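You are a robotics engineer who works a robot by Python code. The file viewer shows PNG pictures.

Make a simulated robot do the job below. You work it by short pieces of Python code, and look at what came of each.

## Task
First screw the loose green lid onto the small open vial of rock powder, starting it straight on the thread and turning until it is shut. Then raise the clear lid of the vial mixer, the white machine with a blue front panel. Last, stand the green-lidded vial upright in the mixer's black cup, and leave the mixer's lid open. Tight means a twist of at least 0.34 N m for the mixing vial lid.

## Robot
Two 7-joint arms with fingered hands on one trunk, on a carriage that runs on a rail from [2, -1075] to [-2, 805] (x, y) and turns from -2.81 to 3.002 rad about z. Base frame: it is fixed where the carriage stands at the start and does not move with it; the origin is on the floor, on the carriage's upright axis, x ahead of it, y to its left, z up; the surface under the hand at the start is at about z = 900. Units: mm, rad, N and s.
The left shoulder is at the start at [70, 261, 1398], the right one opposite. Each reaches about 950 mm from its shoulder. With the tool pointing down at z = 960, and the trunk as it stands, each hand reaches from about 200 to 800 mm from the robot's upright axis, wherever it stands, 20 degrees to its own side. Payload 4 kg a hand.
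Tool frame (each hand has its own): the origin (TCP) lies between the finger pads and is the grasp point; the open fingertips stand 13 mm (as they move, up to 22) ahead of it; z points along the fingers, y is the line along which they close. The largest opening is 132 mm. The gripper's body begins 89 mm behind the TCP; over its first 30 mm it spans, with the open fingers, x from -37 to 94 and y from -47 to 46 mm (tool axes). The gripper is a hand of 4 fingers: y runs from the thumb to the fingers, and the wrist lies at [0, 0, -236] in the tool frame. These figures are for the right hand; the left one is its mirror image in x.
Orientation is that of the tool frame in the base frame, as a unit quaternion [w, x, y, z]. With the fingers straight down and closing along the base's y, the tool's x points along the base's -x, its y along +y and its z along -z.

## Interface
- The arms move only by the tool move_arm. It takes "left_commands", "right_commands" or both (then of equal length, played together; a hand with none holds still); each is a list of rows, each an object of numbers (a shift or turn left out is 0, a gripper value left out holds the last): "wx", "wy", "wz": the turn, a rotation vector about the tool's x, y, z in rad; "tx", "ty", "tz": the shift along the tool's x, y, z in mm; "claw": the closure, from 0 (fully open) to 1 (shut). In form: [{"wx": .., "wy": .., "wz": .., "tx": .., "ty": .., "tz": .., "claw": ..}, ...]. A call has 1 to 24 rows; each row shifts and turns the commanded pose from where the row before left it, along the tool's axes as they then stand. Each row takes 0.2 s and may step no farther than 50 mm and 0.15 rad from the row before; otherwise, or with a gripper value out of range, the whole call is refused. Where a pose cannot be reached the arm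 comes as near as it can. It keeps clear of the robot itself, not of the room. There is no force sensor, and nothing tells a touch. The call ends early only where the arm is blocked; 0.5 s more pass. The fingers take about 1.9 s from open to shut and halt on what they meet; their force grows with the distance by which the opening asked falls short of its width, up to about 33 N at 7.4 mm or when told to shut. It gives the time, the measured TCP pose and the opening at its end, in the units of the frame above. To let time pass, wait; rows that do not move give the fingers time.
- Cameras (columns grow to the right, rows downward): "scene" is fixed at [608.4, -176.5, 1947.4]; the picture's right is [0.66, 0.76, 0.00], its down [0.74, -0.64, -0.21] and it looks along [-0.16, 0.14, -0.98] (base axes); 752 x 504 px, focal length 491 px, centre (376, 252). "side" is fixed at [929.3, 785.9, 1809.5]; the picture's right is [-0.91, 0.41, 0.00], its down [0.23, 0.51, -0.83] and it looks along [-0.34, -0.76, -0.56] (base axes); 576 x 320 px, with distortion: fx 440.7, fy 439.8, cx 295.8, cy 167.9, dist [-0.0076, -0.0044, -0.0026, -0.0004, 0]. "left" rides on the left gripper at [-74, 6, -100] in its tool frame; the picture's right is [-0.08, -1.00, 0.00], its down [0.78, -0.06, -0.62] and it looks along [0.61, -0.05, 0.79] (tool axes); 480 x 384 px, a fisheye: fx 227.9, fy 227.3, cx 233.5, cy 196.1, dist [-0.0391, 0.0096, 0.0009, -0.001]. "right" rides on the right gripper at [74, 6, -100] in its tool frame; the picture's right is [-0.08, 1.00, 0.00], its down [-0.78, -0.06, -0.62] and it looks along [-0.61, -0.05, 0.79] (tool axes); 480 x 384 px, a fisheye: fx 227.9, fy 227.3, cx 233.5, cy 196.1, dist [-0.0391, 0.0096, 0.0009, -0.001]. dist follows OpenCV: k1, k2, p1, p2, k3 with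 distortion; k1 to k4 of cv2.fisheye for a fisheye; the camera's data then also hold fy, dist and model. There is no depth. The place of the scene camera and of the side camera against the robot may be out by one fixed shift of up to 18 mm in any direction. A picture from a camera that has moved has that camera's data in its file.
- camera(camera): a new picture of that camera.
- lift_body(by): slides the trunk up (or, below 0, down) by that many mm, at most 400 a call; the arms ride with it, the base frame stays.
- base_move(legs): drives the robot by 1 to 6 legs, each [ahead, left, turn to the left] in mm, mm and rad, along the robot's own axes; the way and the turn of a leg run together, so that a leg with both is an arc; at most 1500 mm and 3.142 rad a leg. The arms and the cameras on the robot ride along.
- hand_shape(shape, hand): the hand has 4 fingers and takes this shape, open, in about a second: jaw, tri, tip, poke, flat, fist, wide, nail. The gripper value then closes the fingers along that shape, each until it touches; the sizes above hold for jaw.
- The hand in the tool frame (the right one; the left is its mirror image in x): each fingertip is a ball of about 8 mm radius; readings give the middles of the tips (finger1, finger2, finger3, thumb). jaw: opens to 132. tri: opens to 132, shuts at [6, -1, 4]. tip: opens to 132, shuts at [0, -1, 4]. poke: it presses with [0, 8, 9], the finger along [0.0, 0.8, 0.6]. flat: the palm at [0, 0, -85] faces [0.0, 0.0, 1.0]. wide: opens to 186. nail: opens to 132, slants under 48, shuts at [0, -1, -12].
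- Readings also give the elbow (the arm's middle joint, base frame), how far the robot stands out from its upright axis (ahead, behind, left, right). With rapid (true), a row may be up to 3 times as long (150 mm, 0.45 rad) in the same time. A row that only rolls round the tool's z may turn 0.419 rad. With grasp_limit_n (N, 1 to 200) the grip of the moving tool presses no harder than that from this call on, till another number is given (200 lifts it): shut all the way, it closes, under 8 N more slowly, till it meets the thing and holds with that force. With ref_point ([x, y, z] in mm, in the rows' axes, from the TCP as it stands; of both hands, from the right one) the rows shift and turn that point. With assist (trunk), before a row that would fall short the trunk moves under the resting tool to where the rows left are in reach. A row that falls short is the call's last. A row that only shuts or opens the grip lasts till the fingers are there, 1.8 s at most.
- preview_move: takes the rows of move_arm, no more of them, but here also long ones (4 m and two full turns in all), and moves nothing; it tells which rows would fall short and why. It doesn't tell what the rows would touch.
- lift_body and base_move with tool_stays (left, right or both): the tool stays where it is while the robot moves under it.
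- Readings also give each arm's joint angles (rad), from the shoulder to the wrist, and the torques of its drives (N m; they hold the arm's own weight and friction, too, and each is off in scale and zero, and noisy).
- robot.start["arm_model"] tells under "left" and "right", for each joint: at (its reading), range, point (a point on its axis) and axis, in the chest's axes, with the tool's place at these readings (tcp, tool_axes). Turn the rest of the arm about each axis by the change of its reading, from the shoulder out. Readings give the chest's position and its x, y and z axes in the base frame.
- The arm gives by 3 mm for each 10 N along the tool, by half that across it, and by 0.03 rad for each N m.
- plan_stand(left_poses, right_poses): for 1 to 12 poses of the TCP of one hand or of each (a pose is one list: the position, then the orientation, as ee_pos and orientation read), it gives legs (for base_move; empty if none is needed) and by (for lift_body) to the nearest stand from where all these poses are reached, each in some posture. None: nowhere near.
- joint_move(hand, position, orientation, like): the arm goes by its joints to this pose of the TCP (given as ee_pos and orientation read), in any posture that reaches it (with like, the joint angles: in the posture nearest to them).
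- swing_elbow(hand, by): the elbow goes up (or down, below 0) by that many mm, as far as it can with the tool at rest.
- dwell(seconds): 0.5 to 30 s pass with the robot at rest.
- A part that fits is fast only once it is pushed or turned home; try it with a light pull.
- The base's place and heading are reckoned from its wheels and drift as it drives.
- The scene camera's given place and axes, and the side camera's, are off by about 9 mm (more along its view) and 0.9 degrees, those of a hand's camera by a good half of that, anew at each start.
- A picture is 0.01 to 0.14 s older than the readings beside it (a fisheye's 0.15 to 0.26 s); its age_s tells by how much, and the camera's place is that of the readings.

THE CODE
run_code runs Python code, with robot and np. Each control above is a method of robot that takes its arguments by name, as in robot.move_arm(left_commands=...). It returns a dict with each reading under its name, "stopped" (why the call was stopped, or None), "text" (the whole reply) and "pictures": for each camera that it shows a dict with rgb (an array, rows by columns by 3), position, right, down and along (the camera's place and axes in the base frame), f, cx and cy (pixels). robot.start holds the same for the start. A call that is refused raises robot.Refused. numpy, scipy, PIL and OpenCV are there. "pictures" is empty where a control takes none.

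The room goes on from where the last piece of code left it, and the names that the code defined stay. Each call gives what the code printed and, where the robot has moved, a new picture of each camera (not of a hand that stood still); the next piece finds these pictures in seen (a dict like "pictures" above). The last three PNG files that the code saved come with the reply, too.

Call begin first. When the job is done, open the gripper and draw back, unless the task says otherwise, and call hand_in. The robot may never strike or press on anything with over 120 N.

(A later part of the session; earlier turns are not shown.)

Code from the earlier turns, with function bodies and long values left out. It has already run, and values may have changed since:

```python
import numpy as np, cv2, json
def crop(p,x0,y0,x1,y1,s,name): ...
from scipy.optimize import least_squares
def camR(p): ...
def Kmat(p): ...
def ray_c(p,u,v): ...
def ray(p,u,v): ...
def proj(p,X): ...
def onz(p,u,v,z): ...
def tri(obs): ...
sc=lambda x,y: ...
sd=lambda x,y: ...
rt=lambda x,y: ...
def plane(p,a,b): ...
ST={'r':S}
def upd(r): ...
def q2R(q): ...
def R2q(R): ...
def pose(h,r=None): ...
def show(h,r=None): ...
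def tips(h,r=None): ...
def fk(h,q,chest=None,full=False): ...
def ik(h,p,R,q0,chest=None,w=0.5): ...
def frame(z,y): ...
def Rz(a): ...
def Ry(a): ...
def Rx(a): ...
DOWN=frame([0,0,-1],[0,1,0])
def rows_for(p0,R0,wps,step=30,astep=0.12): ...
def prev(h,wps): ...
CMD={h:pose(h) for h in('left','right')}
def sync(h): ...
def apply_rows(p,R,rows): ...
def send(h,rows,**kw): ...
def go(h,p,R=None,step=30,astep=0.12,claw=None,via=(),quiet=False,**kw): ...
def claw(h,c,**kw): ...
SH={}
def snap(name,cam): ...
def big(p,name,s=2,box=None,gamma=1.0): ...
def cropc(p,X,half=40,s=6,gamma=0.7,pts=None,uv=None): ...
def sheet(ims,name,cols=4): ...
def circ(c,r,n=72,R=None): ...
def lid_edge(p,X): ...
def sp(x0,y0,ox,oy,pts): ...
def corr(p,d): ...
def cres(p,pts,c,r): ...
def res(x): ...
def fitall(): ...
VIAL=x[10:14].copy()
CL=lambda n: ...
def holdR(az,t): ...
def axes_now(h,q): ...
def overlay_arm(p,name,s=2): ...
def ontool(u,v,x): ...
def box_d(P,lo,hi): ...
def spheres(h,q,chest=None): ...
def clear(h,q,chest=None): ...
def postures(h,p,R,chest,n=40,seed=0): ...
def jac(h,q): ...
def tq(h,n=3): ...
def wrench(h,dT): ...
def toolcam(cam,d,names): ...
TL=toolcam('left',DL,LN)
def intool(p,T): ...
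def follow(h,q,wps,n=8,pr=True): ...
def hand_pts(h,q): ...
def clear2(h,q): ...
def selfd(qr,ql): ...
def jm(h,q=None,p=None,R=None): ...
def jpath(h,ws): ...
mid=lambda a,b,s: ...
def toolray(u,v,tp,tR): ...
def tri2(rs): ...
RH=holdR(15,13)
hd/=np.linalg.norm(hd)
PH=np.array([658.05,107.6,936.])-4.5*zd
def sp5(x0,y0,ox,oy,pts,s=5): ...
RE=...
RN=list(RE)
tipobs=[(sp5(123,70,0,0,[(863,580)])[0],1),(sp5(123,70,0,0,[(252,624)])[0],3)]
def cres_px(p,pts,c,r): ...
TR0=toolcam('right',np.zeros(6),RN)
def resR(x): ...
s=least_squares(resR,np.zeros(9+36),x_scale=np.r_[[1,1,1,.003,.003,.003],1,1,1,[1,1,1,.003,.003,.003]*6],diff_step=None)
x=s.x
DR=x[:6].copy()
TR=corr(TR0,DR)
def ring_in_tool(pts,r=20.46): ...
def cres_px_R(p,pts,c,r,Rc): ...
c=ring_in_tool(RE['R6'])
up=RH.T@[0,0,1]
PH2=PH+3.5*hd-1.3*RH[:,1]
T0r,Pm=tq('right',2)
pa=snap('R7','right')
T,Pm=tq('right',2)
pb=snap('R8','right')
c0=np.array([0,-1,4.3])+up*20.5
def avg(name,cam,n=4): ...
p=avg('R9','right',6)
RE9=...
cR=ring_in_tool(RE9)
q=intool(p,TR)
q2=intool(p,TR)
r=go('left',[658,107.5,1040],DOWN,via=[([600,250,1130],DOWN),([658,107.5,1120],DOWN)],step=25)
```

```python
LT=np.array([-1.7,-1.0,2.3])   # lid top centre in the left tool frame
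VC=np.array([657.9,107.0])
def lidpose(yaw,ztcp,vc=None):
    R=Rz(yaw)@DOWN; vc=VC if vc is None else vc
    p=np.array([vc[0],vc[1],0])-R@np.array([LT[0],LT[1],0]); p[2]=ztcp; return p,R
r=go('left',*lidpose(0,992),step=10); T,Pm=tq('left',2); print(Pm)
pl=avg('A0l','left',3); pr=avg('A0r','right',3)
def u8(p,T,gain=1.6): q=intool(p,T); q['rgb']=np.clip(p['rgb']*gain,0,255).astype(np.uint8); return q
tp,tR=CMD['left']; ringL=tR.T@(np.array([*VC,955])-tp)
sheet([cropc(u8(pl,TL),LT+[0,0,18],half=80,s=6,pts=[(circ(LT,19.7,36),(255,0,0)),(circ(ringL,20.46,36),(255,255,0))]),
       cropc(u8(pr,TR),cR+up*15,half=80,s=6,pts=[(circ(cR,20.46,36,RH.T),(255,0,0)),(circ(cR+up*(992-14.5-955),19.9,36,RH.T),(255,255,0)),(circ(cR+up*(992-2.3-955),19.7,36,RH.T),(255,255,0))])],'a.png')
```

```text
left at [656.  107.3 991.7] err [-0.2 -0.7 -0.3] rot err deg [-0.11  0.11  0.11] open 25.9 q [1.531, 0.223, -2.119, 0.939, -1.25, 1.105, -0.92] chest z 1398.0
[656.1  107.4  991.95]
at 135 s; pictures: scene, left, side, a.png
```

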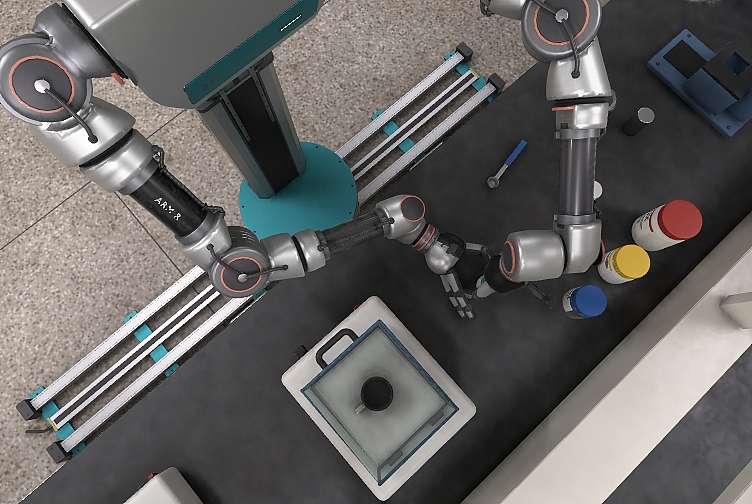

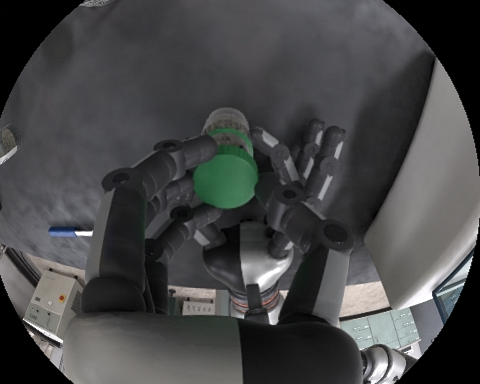

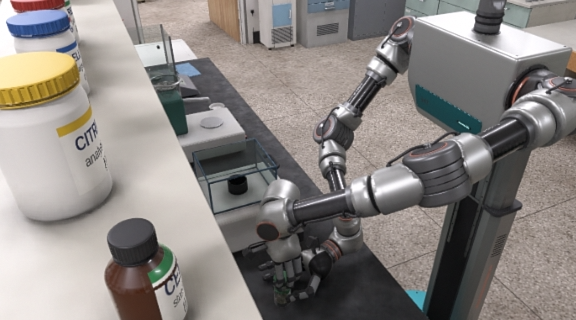

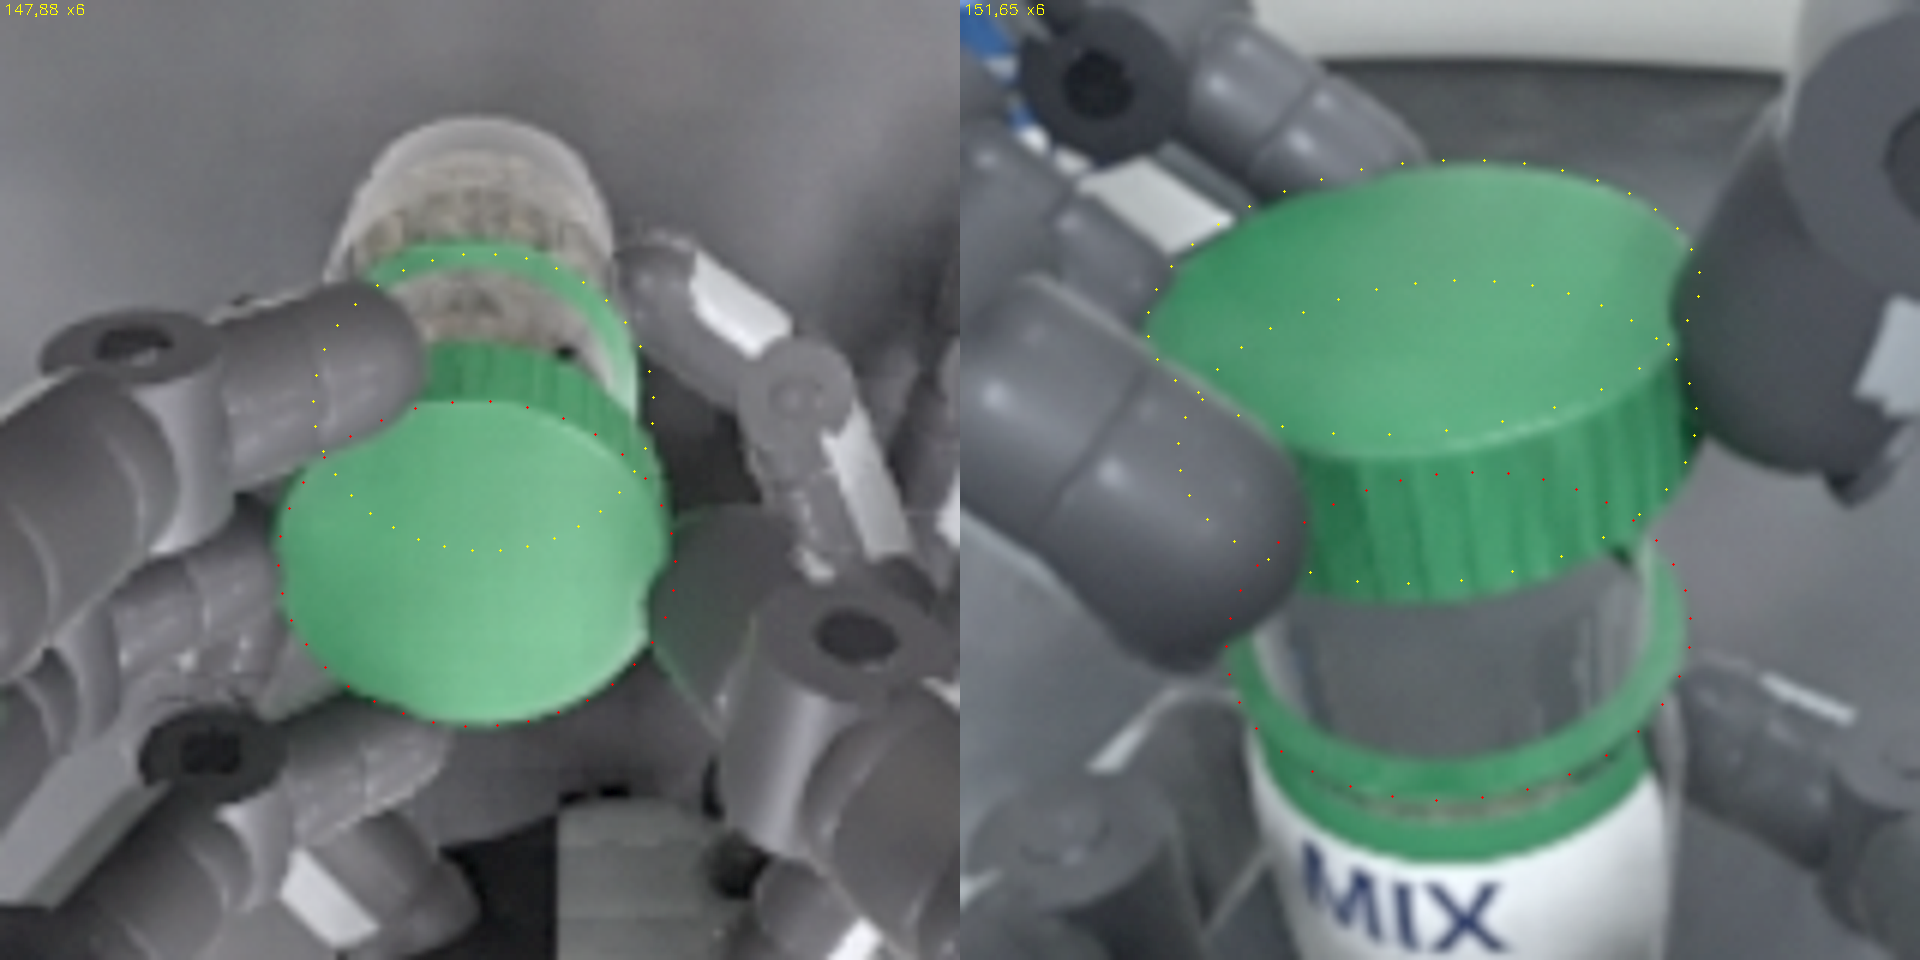

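```python
VC=np.array([659.4,107.7])
ims=[]
for yaw in (-80,0,70,140):
    y0=np.degrees(np.arctan2(-CMD['left'][1][1,0],-CMD['left'][1][0,0]))
    n=int(np.ceil(abs(yaw-y0)/8))+1
    r=go('left',*lidpose(yaw,992),via=[lidpose(a,992) for a in np.linspace(y0,yaw,n+1)[1:-1]],astep=0.15); T,Pm=tq('left',1)
    print('  right',ST['r']['right_ee_pos'],ST['r']['right_joint torques'])
    if r['stopped']: break
    pl=avg('B%dl'%yaw,'left',3); pl['cmd']=CMD['left']; pr=avg('B%dr'%yaw,'right',3)
    tp,tR=CMD['left']; ringL=tR.T@(np.array([*VC,955])-tp)
    ims.append(cropc(u8(pl,TL),LT+[0,0,18],half=60,s=4,pts=[(circ(LT,19.7,36),(255,0,0)),(circ(ringL,20.46,36),(255,255,0))]))
    ims.append(cropc(u8(pr,TR),cR+up*17,half=60,s=4,pts=[(circ(cR,20.46,36,RH.T),(255,0,0)),(circ(cR+up*(992-14.5-955),19.9,36,RH.T),(255,255,0)),(circ(cR+up*(992-2.3-955),19.7,36,RH.T),(255,255,0))]))
sheet(ims[::2]+ims[1::2],'a.png')
```

```text
left at [660.1 109.6 991.9] err [ 0.01  0.05 -0.1 ] rot err deg [ 0.    0.   -0.02] open 25.9 q [1.487, 0.236, -2.012, 0.911, -1.34, 1.161, -2.321] chest z 1398.0
  right [656.6, 108.5, 934.9] [19.71, -5.7, 6.82, 6.59, -0.77, 0.12, 0.0]
left at [655.4 108.5 992.5] err [-2.3 -0.2  0.5] rot err deg [-0.23  0.11  0.34] open 26.4 q [1.532, 0.232, -2.1, 0.944, -1.264, 1.117, -0.916] chest z 1393.2
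  right [656.6, 108.5, 934.9] [19.71, -5.64, 6.99, 6.54, -0.75, 0.12, 0.01]
left at [657.2 107.6 991.5] err [-0.68  1.16 -0.5 ] rot err deg [-0.07  0.09  0.21] open 25.4 q [1.548, 0.208, -2.171, 0.93, -1.197, 1.084, 0.291] chest z 1399.2
  right [656.6, 108.4, 934.9] [19.68, -5.83, 6.83, 6.54, -0.76, 0.14, -0.01]
left at [659.4 107.4 992.8] err [-0.66  1.56  0.8 ] rot err deg [-0.11  0.04  0.23] open 26.3 q [1.553, 0.197, -2.196, 0.918, -1.169, 1.073, 1.499] chest z 1400.6
  right [656.5, 108.5, 934.9] [19.79, -5.81, 6.73, 6.52, -0.76, 0.14, 0.0]
at 147 s; pictures: scene, left, side, a.png
```

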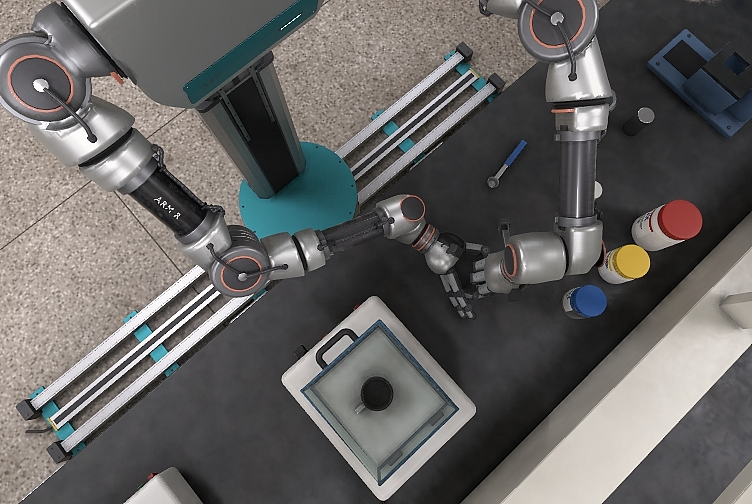

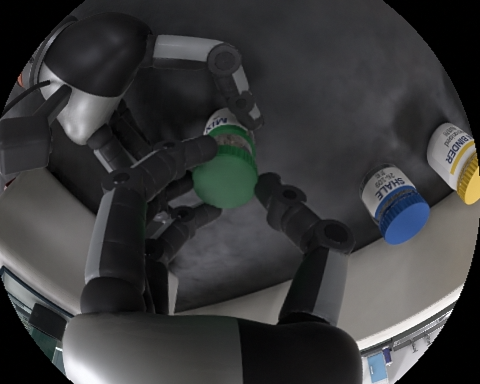

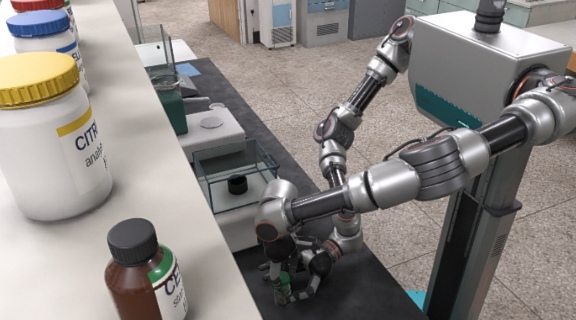

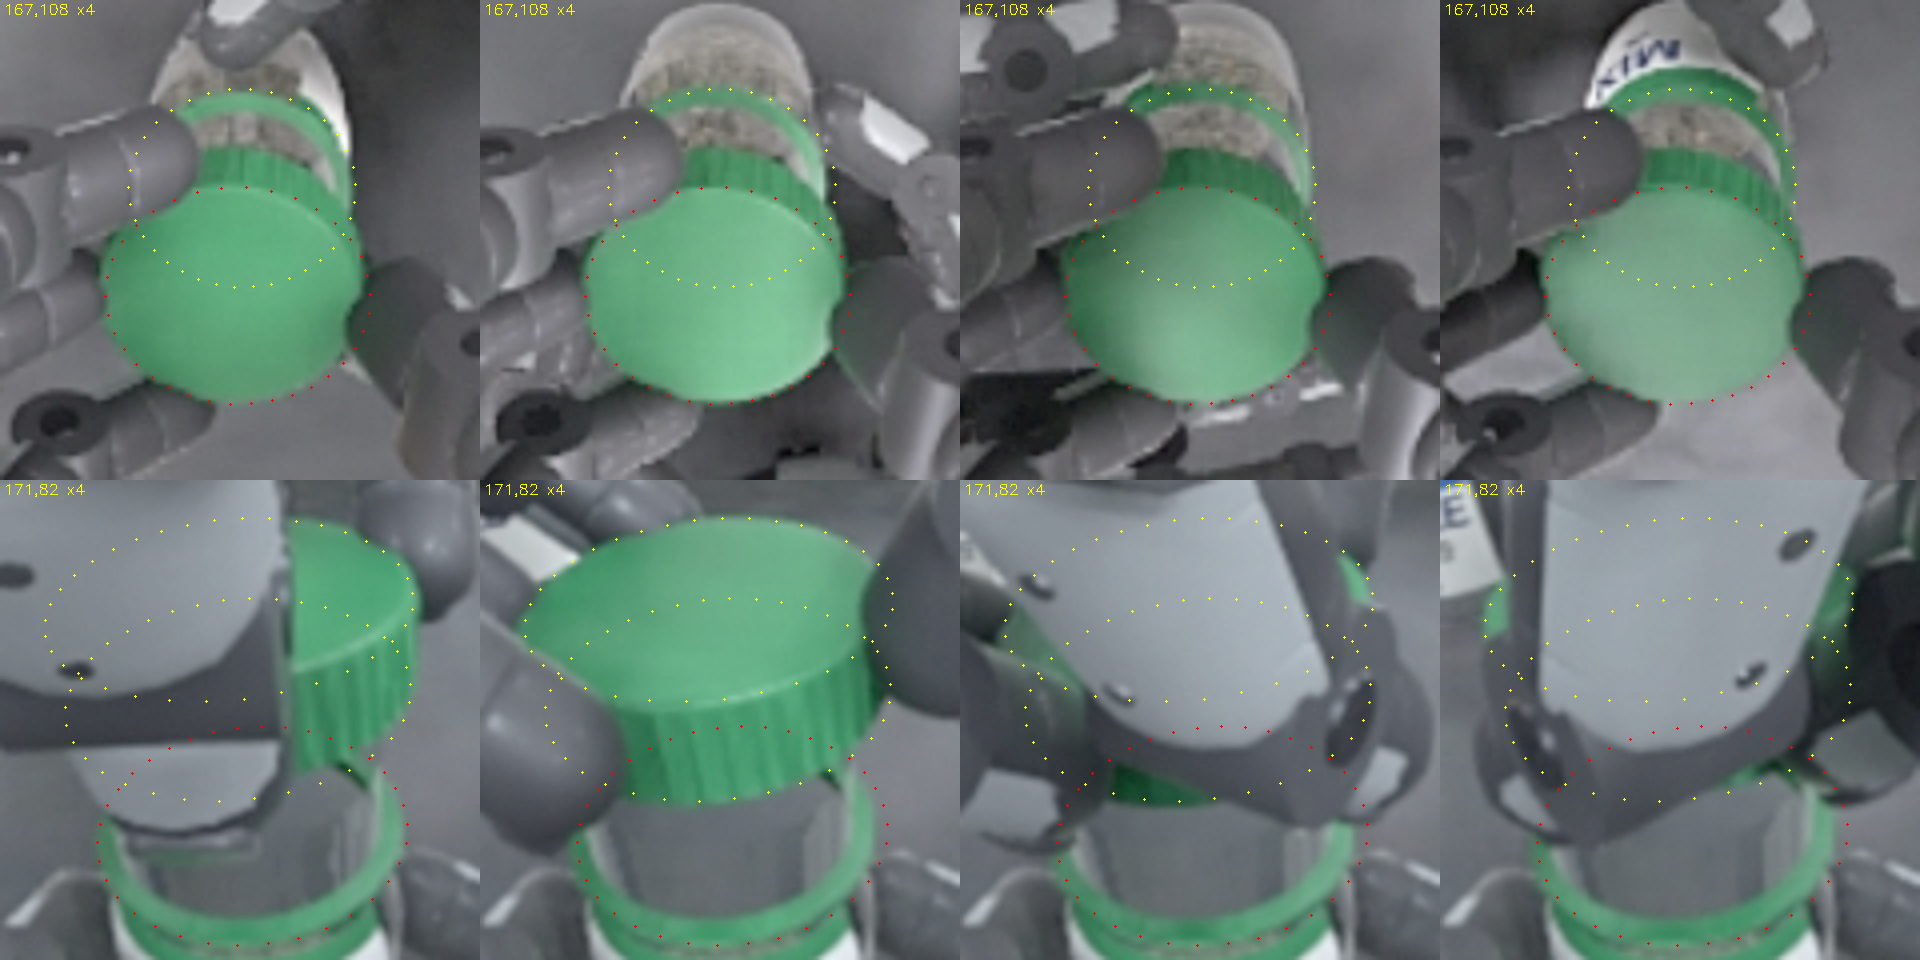

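```python
from scipy.ndimage import map_coordinates,gaussian_filter
def green(p):
    im=p['rgb'].astype(float); return im[...,1]-(im[...,0]+im[...,2])/2
def edges(p,T,c,r,angs,Rc=None,w=3.0,sign=1):
    g=green(p); out=[]
    for a in np.radians(angs):
        P=np.array([[r*np.cos(b),r*np.sin(b),0] for b in(a-.02,a,a+.02)]); P=c+(P if Rc is None else P@Rc.T)
        uv=proj(T,P); t=uv[2]-uv[0]; n=np.array([t[1],-t[0]]);n/=np.linalg.norm(n)
        if n@(uv[1]-proj(T,c)[0])<0:n=-n
        s=np.linspace(-w,w,41); xy=uv[1]+s[:,None]*n; v=map_coordinates(g,[xy[:,1],xy[:,0]],order=3)
        dv=-sign*np.gradient(v); i=np.argmax(dv)
        if 2<i<38 and dv[i]>0.4: 
            lo,hi=max(i-6,0),min(i+7,41); ww=np.maximum(dv[lo:hi],0)**2; out.append(uv[1]+n*(s[lo:hi]@ww/ww.sum()))
    return np.array(out)
for yaw in (-80,0,70,140):
    p=SH['B%dl'%yaw]; tp,tR=p['cmd']; rl=tR.T@(np.array([*VC,955])-tp)
    E=edges(p,TL,rl,20.3,np.arange(152,256,4) if yaw!=140 else np.arange(228,256,3)); EL_=edges(p,TL,LT,19.7,list(range(-50,12,4))+list(range(56,112,4)))
    Eb=edges(p,TL,LT+[0,0,12.3],19.9,np.arange(172,250,4))
    I=np.eye(3)
    fr=least_squares(lambda c:cres_px_R(TL,E,np.r_[c,rl[2]],20.3,I),rl[:2],loss='soft_l1',f_scale=.3)
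    fl=least_squares(lambda c:cres_px_R(TL,EL_,np.r_[c,LT[2]],19.7,I),LT[:2],loss='soft_l1',f_scale=.3)
    fb=least_squares(lambda c:cres_px_R(TL,Eb,np.r_[c,LT[2]+12.3],19.9,I),LT[:2],loss='soft_l1',f_scale=.3)
    print(yaw,'ring',fr.x,len(E),fr.fun.std().round(2),'lid top',fl.x,len(EL_),fl.fun.std().round(2),'lid bot',fb.x,'ring base',(tp+tR@np.r_[fr.x,rl[2]])[:2])
p=SH['B0r']
E=edges(p,TR,cR,20.46,list(range(60,120,5))+list(range(275,320,5)),RH.T)
Et=edges(p,TR,cR+up*34.7,19.7,list(range(-35,35,4))+list(range(80,120,4)),RH.T); Eb=edges(p,TR,cR+up*22.5,19.9,list(range(170,262,4)),RH.T)
def f(x):
    d=RH.T@np.array([x[0],x[1],0]); return np.r_[cres_px_R(TR,Et,cR+d+up*(34.7+x[2]),19.7,RH.T),cres_px_R(TR,Eb,cR+d+up*(22.5+x[2]),19.9,RH.T),x[2]/2]
s=least_squares(f,[0,0,0],loss='soft_l1',f_scale=.3); print('right cam: lid minus ring',s.x,len(Et),len(Eb),s.fun.std())
```

```text
-80 ring [-1.37 -0.91] 26 0.98 lid top [-2.18 -0.18] 29 0.46 lid bot [-1.58 -0.02] ring base [659.43 108.04]
0 ring [-2.32  0.61] 26 0.18 lid top [-2.13 -0.62] 30 0.5 lid bot [-1.52 -0.51] ring base [660.02 109.31]
70 ring [-3.02 -0.48] 25 0.18 lid top [-2.23 -0.63] 29 0.33 lid bot [-1.65 -0.33] ring base [659.36 109.12]
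140 ring [-3.52 -0.8 ] 10 0.17 lid top [-2.14 -0.49] 30 0.45 lid bot [-1.62 -0.37] ring base [657.87 108.71]
right cam: lid minus ring [-0.61  0.52  0.24] 28 23 0.7460573477435101
at 147 s; pictures: none, as the robot has not moved
```

```python
VC=np.array([659.5,108.2]); LT=np.array([-1.85,-0.5,2.3])
def curyaw():
    return np.degrees(np.arctan2(-CMD['left'][1][1,0],-CMD['left'][1][0,0]))
def turn(yaw,z,dstep=7,quiet=True):
    y0=curyaw(); z0=CMD['left'][0][2]; n=int(max(1,np.ceil(abs(yaw-y0)/dstep)))
    return go('left',*lidpose(yaw,z),via=[lidpose(y0+(yaw-y0)*s,z0+(z-z0)*s) for s in np.linspace(0,1,n+1)[1:-1]],astep=0.15,quiet=quiet)
def tq2(n=2):
    A=[]
    for i in range(n):
        r=upd(robot.dwell(seconds=0.5)); A.append(r['left_joint torques']+r['right_joint torques']+r['left_ee_pos'])
    A=np.mean(A,0); return A[:7],A[7:14],A[14:]
turn(12,990); turn(12,987); turn(12,985.5)
T0l,T0r,Pm=tq2(3)
for z in np.arange(984,970,-1.0):
    r=turn(12,z); Tl,Tr,Pm=tq2(); F=wrench('left',Tl-T0l); G=wrench('right',Tr-T0r)
    print(z,Pm,'FL',F,'FR',G[:3])
    if F[2]>3 or np.hypot(*F[:2])>4 or r['stopped']: break
def look(name,z=None):
    pl=avg(name+'l','left',2); pr=avg(name+'r','right',2); z=CMD['left'][0][2] if z is None else z
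    tp,tR=CMD['left']; ringL=tR.T@(np.array([*VC,955])-tp)
    return [cropc(u8(pl,TL),LT+[0,0,14],half=70,s=6,pts=[(circ(LT,19.7,36),(255,0,0)),(circ(ringL,20.46,36),(255,255,0))]),
       cropc(u8(pr,TR),cR+up*0,half=70,s=6,pts=[(circ(cR,20.46,36,RH.T),(255,0,0)),(circ(cR+up*(z-14.5-955),19.9,36,RH.T),(255,255,0)),(circ(cR+up*(z-2.3-955),19.7,36,RH.T),(255,255,0))])]
sheet(look('C1'),'a.png')
```

```text
984.0 [657.1  109.7  982.85] FL [ 0.1  -0.28  0.04  0.08  0.01  0.02] FR [ 0.28  0.31 -0.13]
983.0 [657.1 109.7 982.9] FL [ 0.96 -0.16 -0.26  0.05  0.21  0.02] FR [ 0.11 -0.14 -0.  ]
982.0 [658.25 108.1  982.8 ] FL [ 0.07 -0.3  -0.17  0.04  0.    0.  ] FR [ 0.19  0.17 -0.18]
981.0 [657.1  109.45 982.  ] FL [ 0.48 -0.22 -0.24  0.04  0.08  0.02] FR [ 0.12  0.22 -0.22]
980.0 [656.4 109.8 980.3] FL [-0.3   0.16  0.07 -0.04 -0.07  0.02] FR [ 0.22  0.1  -0.  ]
979.0 [656.4 109.8 980.3] FL [ 0.05 -0.04  0.01  0.01  0.02  0.01] FR [0.25 0.04 0.04]
978.0 [657.2 109.9 978.8] FL [ 0.45 -0.06 -0.07  0.    0.1   0.  ] FR [ 0.51  0.48 -0.34]
977.0 [656.9  108.8  978.35] FL [ 0.75 -0.4  -0.31  0.07  0.17 -0.  ] FR [ 0.2   0.39 -0.13]
976.0 [657.2  109.45 976.85] FL [ 0.62 -0.48  0.2  -0.06 -0.05  0.  ] FR [ 0.06  2.23 -1.11]
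975.0 [657.3  109.25 976.4 ] FL [ 2.06 -1.56  1.    0.26  0.24  0.  ] FR [-0.37  0.71 -0.51]
974.0 [656.3 109.5 975.7] FL [ 0.12 -0.49  3.2   0.09 -0.11  0.01] FR [ 0.32  0.84 -1.62]
at 170 s; pictures: scene, left, side, a.png
```

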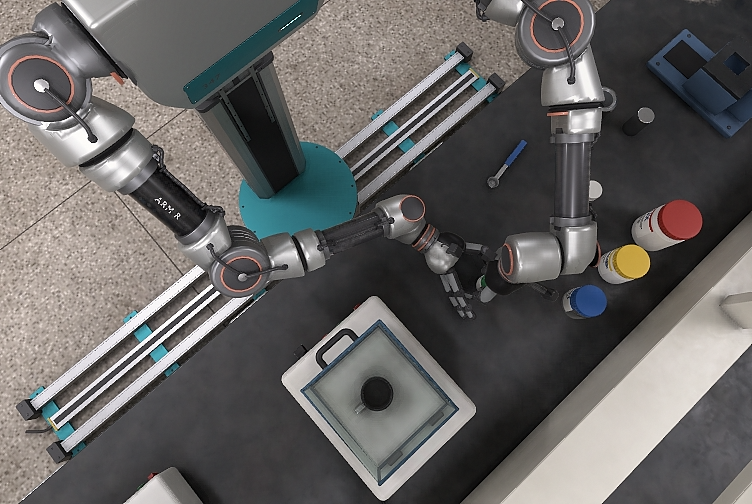

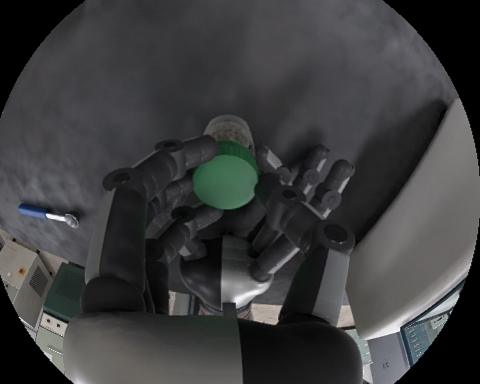

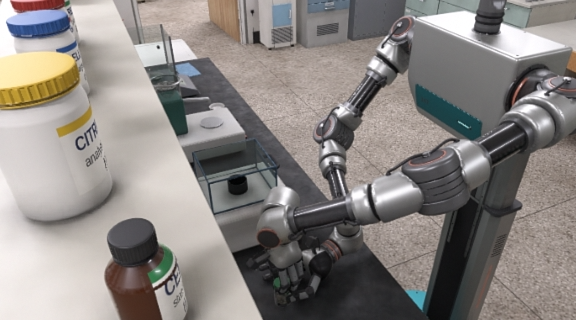

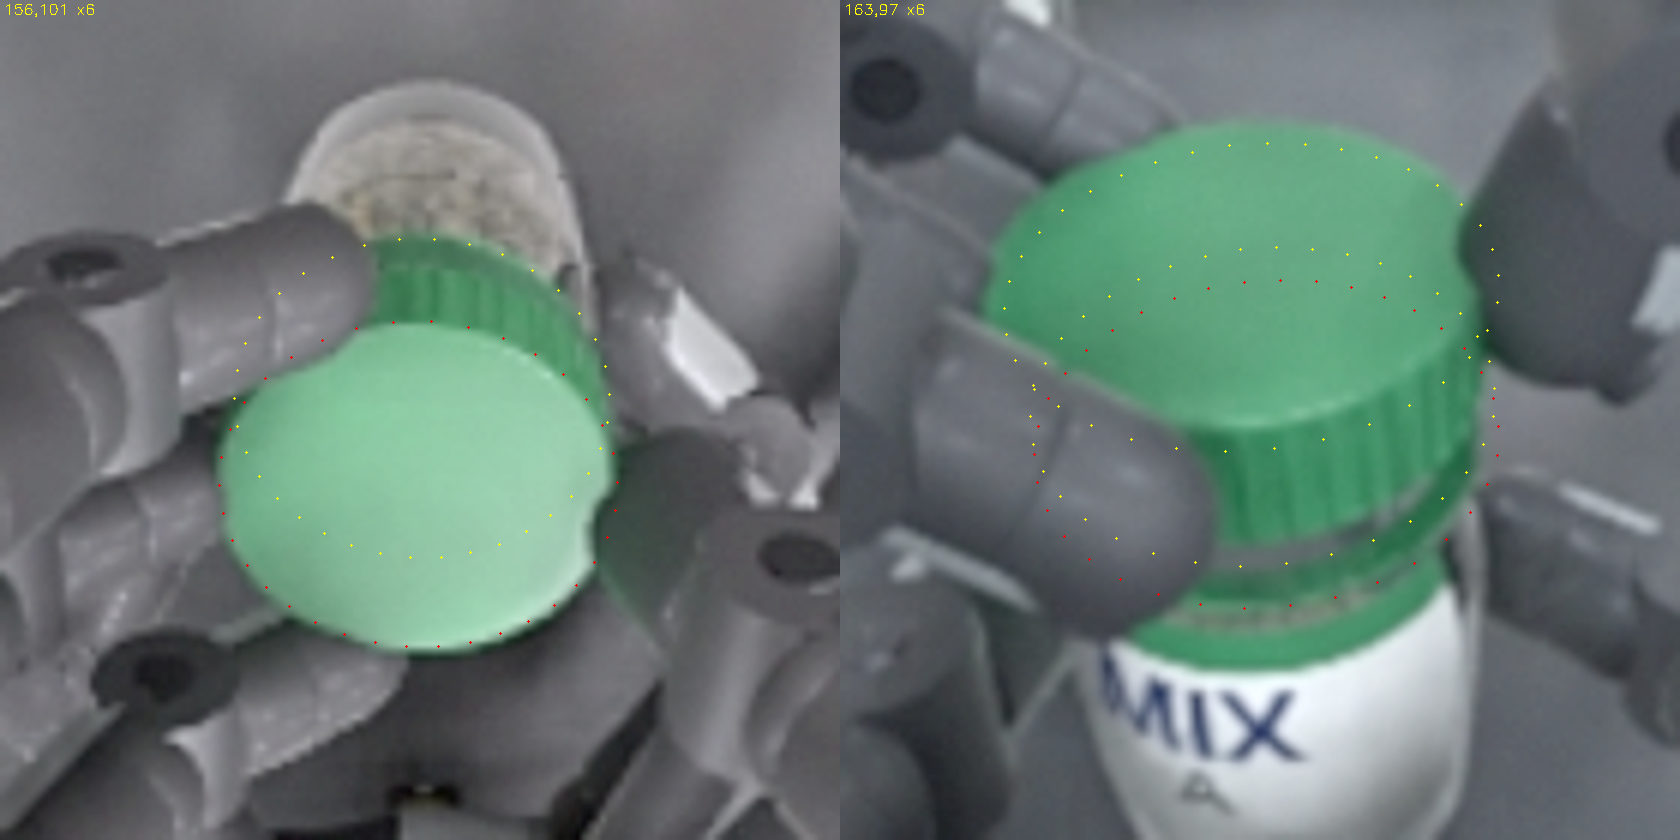

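```python
VC=np.array([659.5,107.5])
LOG=[]
def screw(to,z,step=15,pitch=3.5,tlim=0.45,n=2):
    yaw=curyaw()
    while yaw>to+0.1:
        d=min(step,yaw-to); yaw-=d; z-=pitch*d/360
        r=turn(yaw,z,dstep=5); Tl,Tr,Pm=tq2(n); F=wrench('left',Tl-T0l); G=wrench('right',Tr-T0r)
        R=pose('left')[1]; ym=np.degrees(np.arctan2(-R[1,0],-R[0,0]))
        print(f'yaw {yaw:.0f} ({ym:.1f}) z {z:.1f}',Pm,'t7 %.3f'%Tl[6],'FL',F[:3],'FR',G,ST['r']['left_opening'])
        if abs(Tl[6]-T0l[6])>tlim or r['stopped'] or np.linalg.norm(F[:3])>15: break
    return z
print('free t7 after cw turn',T0l[6])
z=screw(-48,974)
sheet(look('C2'),'a.png')
```

```text
free t7 after cw turn -0.24
yaw -3 (-3.0) z 973.9 [656.4 109.2 975.5] t7 -0.290 FL [0.6  0.26 2.59] FR [ 0.35 -0.26 -1.61 -0.01 -0.05 -0.12] 25.4
yaw -18 (-17.6) z 973.7 [657.1 109.8 974.9] t7 -0.275 FL [ 1.45 -1.8   2.1 ] FR [ 0.29  1.63 -1.43 -0.04 -0.06 -0.12] 25.4
yaw -33 (-32.9) z 973.6 [658.65 108.6  974.6 ] t7 -0.255 FL [ 2.75 -3.66  0.69] FR [ 0.19  0.94 -0.17 -0.02  0.06  0.16] 25.8
yaw -48 (-48.2) z 973.4 [658.7  108.65 974.3 ] t7 -0.270 FL [ 3.14 -3.15  1.03] FR [ 0.19  1.28 -0.82 -0.05  0.03  0.04] 25.8
at 178 s; pictures: scene, left, side, a.png
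```

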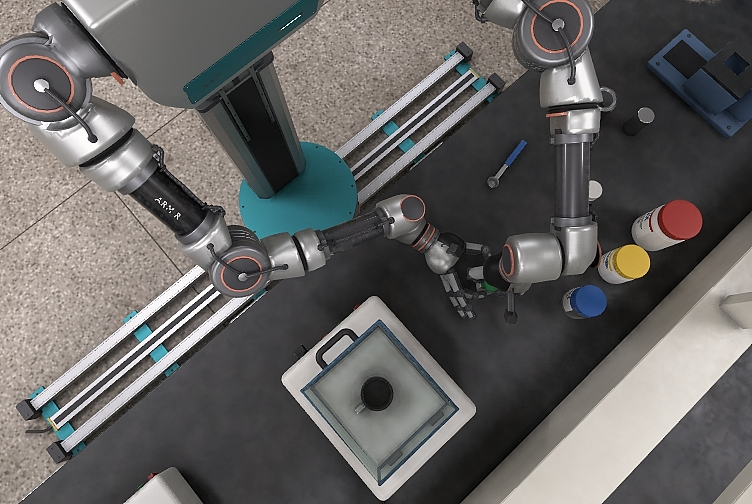

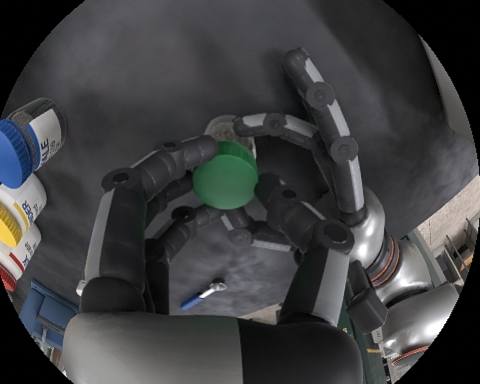

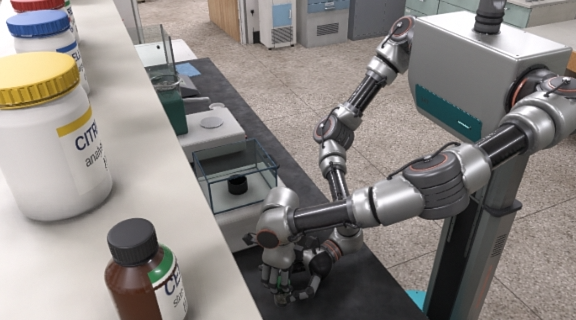

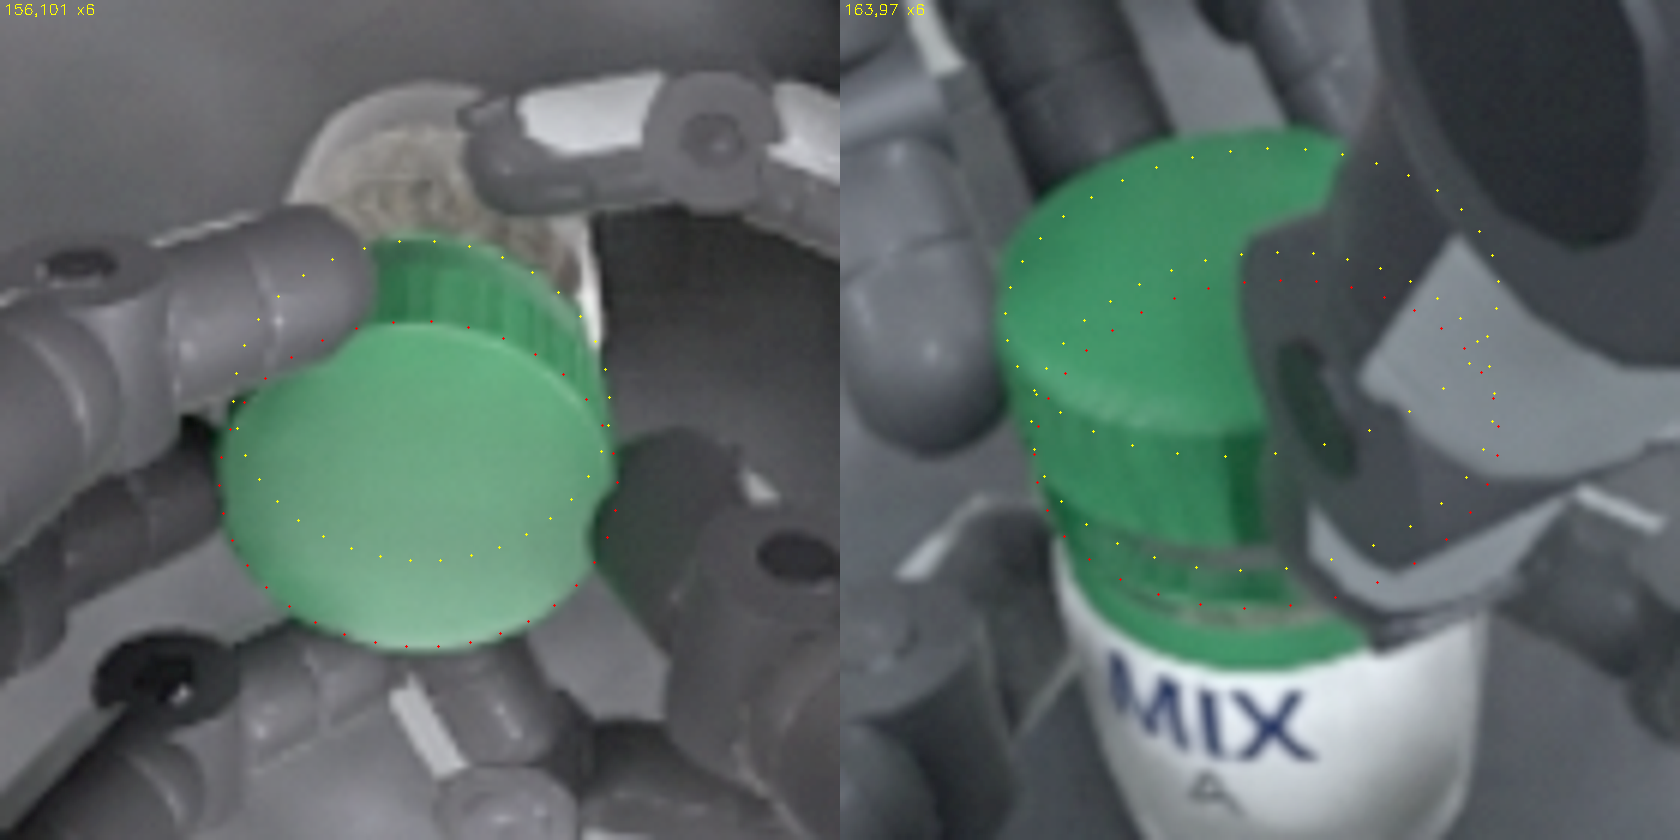

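```python
z=screw(-120,z-0.4,step=18)
print(ST['r']['left_joint angles'])
sheet(look('C3'),'a.png')
```

```text
yaw -66 (-65.9) z 972.8 [658.6 110.  974.2] t7 -0.275 FL [ 1.65 -1.2   2.38] FR [ 0.82  0.69 -1.38 -0.02  0.02 -0.05] 25.8
yaw -84 (-83.9) z 972.7 [659.   110.45 974.25] t7 -0.235 FL [ 2.42 -1.82  1.15] FR [ 0.63  1.19 -0.8  -0.02 -0.03 -0.04] 25.4
yaw -102 (-101.9) z 972.5 [658.95 110.   973.9 ] t7 -0.245 FL [ 2.39 -1.42  1.35] FR [ 0.75  1.28 -1.    0.   -0.07 -0.13] 25.4
yaw -120 (-119.1) z 972.3 [659.8  111.6  974.15] t7 -0.285 FL [ 9.21 -4.86 -3.01] FR [-0.48  2.67 -0.27 -0.04 -0.09 -0.12] 25.5
[1.344, 0.26, -1.73, 0.88, -1.604, 1.262, -3.005]
at 187 s; pictures: scene, left, side, a.png
```

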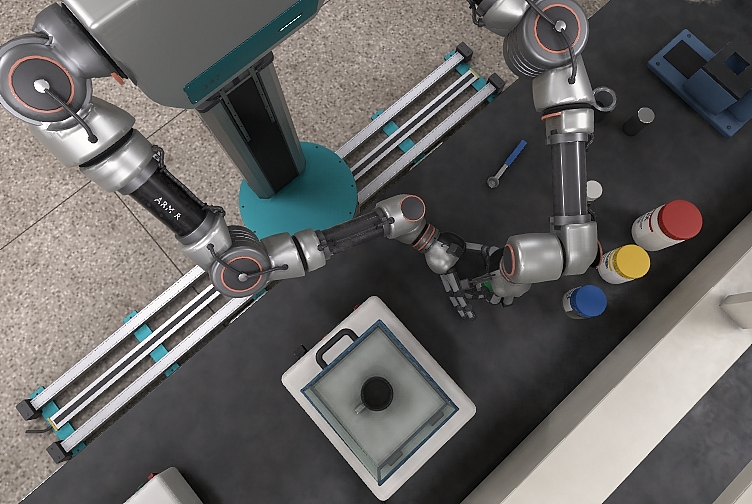

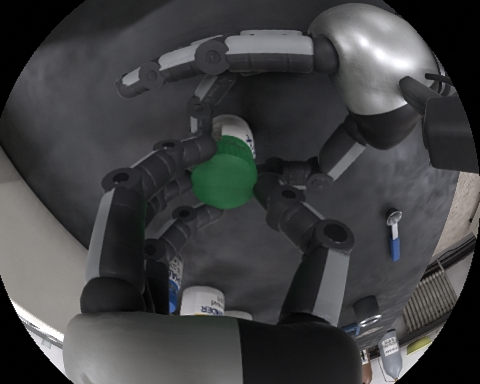

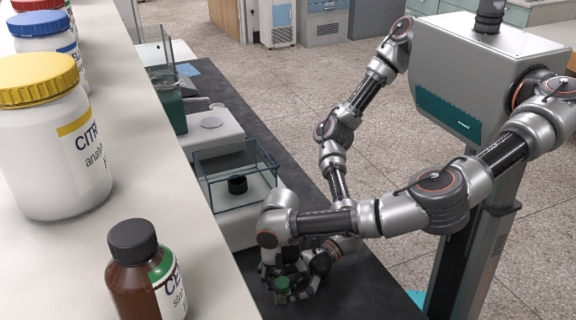

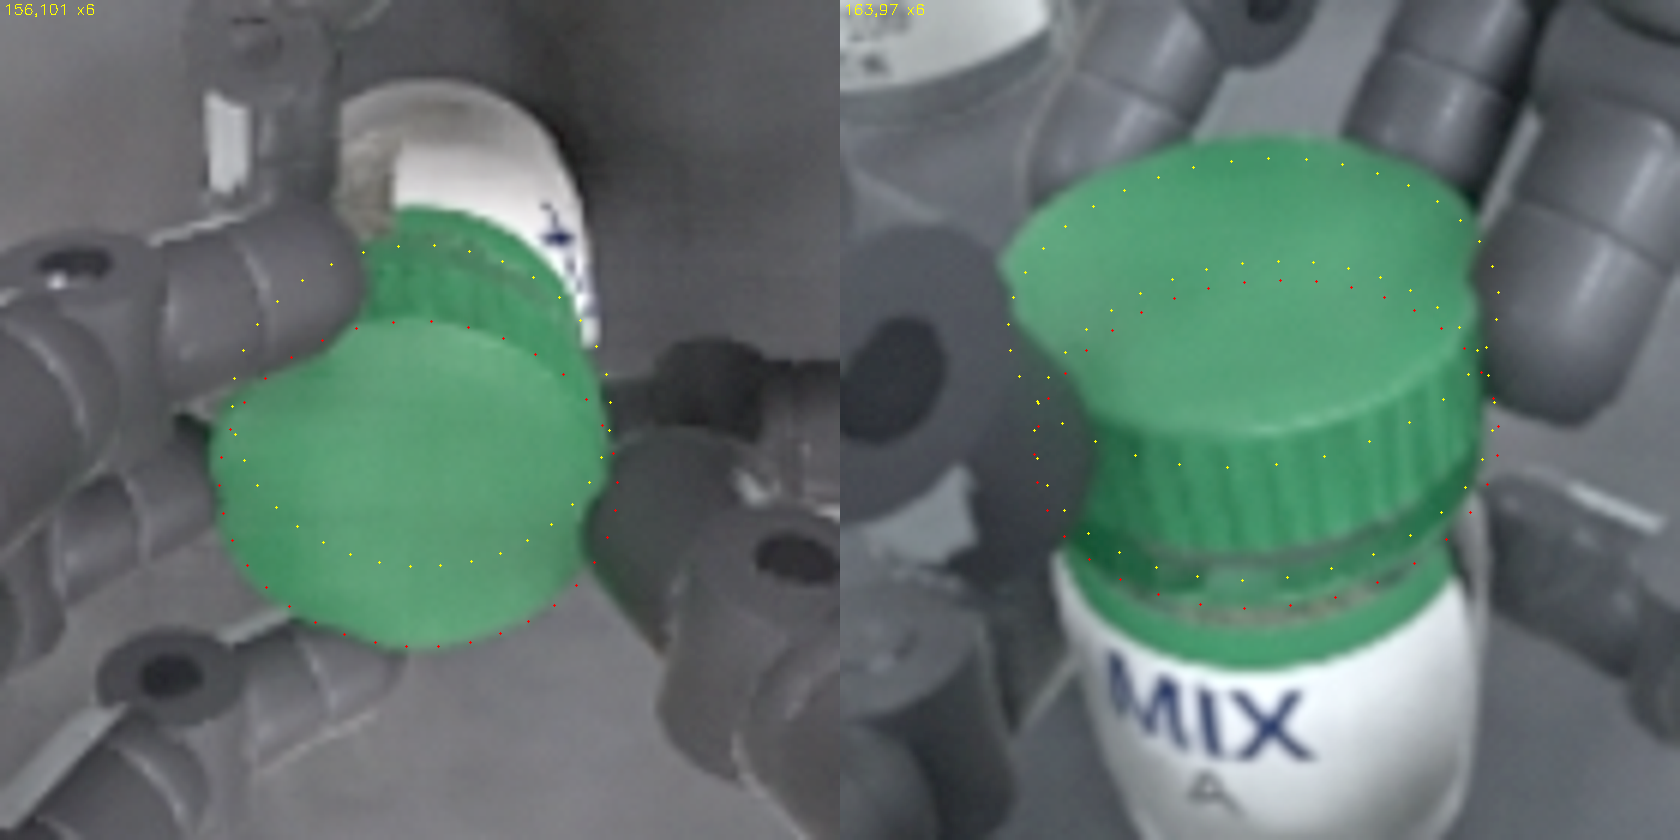

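```python
claw('left',0.6); r=upd(robot.dwell(seconds=0.5)); print(r['left_fingertips'])
LT=np.array([0.,-1.0,2.3]); VC=np.array([659.2,107.5])
turn(-118,980); turn(10,980,dstep=8)
ims=look('C4',z=974.5)
turn(135,980,dstep=8); turn(135,972,quiet=False); T0l,T0r,Pm=tq2(2); print(T0l)
ims+=look('C5',z=974.5)
sheet(ims,'a.png',2)
```

```text
left opening 54.0 [[-22.9, 34.5, 5.1], [0.0, 34.6, 4.5], [23.0, 34.3, 5.0], [-0.1, -36.2, 3.4]]
[[-22.3, 35.3, 5.9], [0.4, 33.9, 4.3], [23.0, 34.3, 5.0], [-0.1, -36.2, 3.4]]
left at [657.7 109.2 974.2] err [-0.79  2.41  2.2 ] rot err deg [ 0.21 -0.09  0.59] open 53.9 q [1.314, 0.262, -1.658, 0.885, -1.672, 1.297, 1.445] chest z 1398.8
[23.55  2.21  6.69 -0.8   0.46  0.21 -0.24]
at 198 s; pictures: scene, left, side, a.png
```

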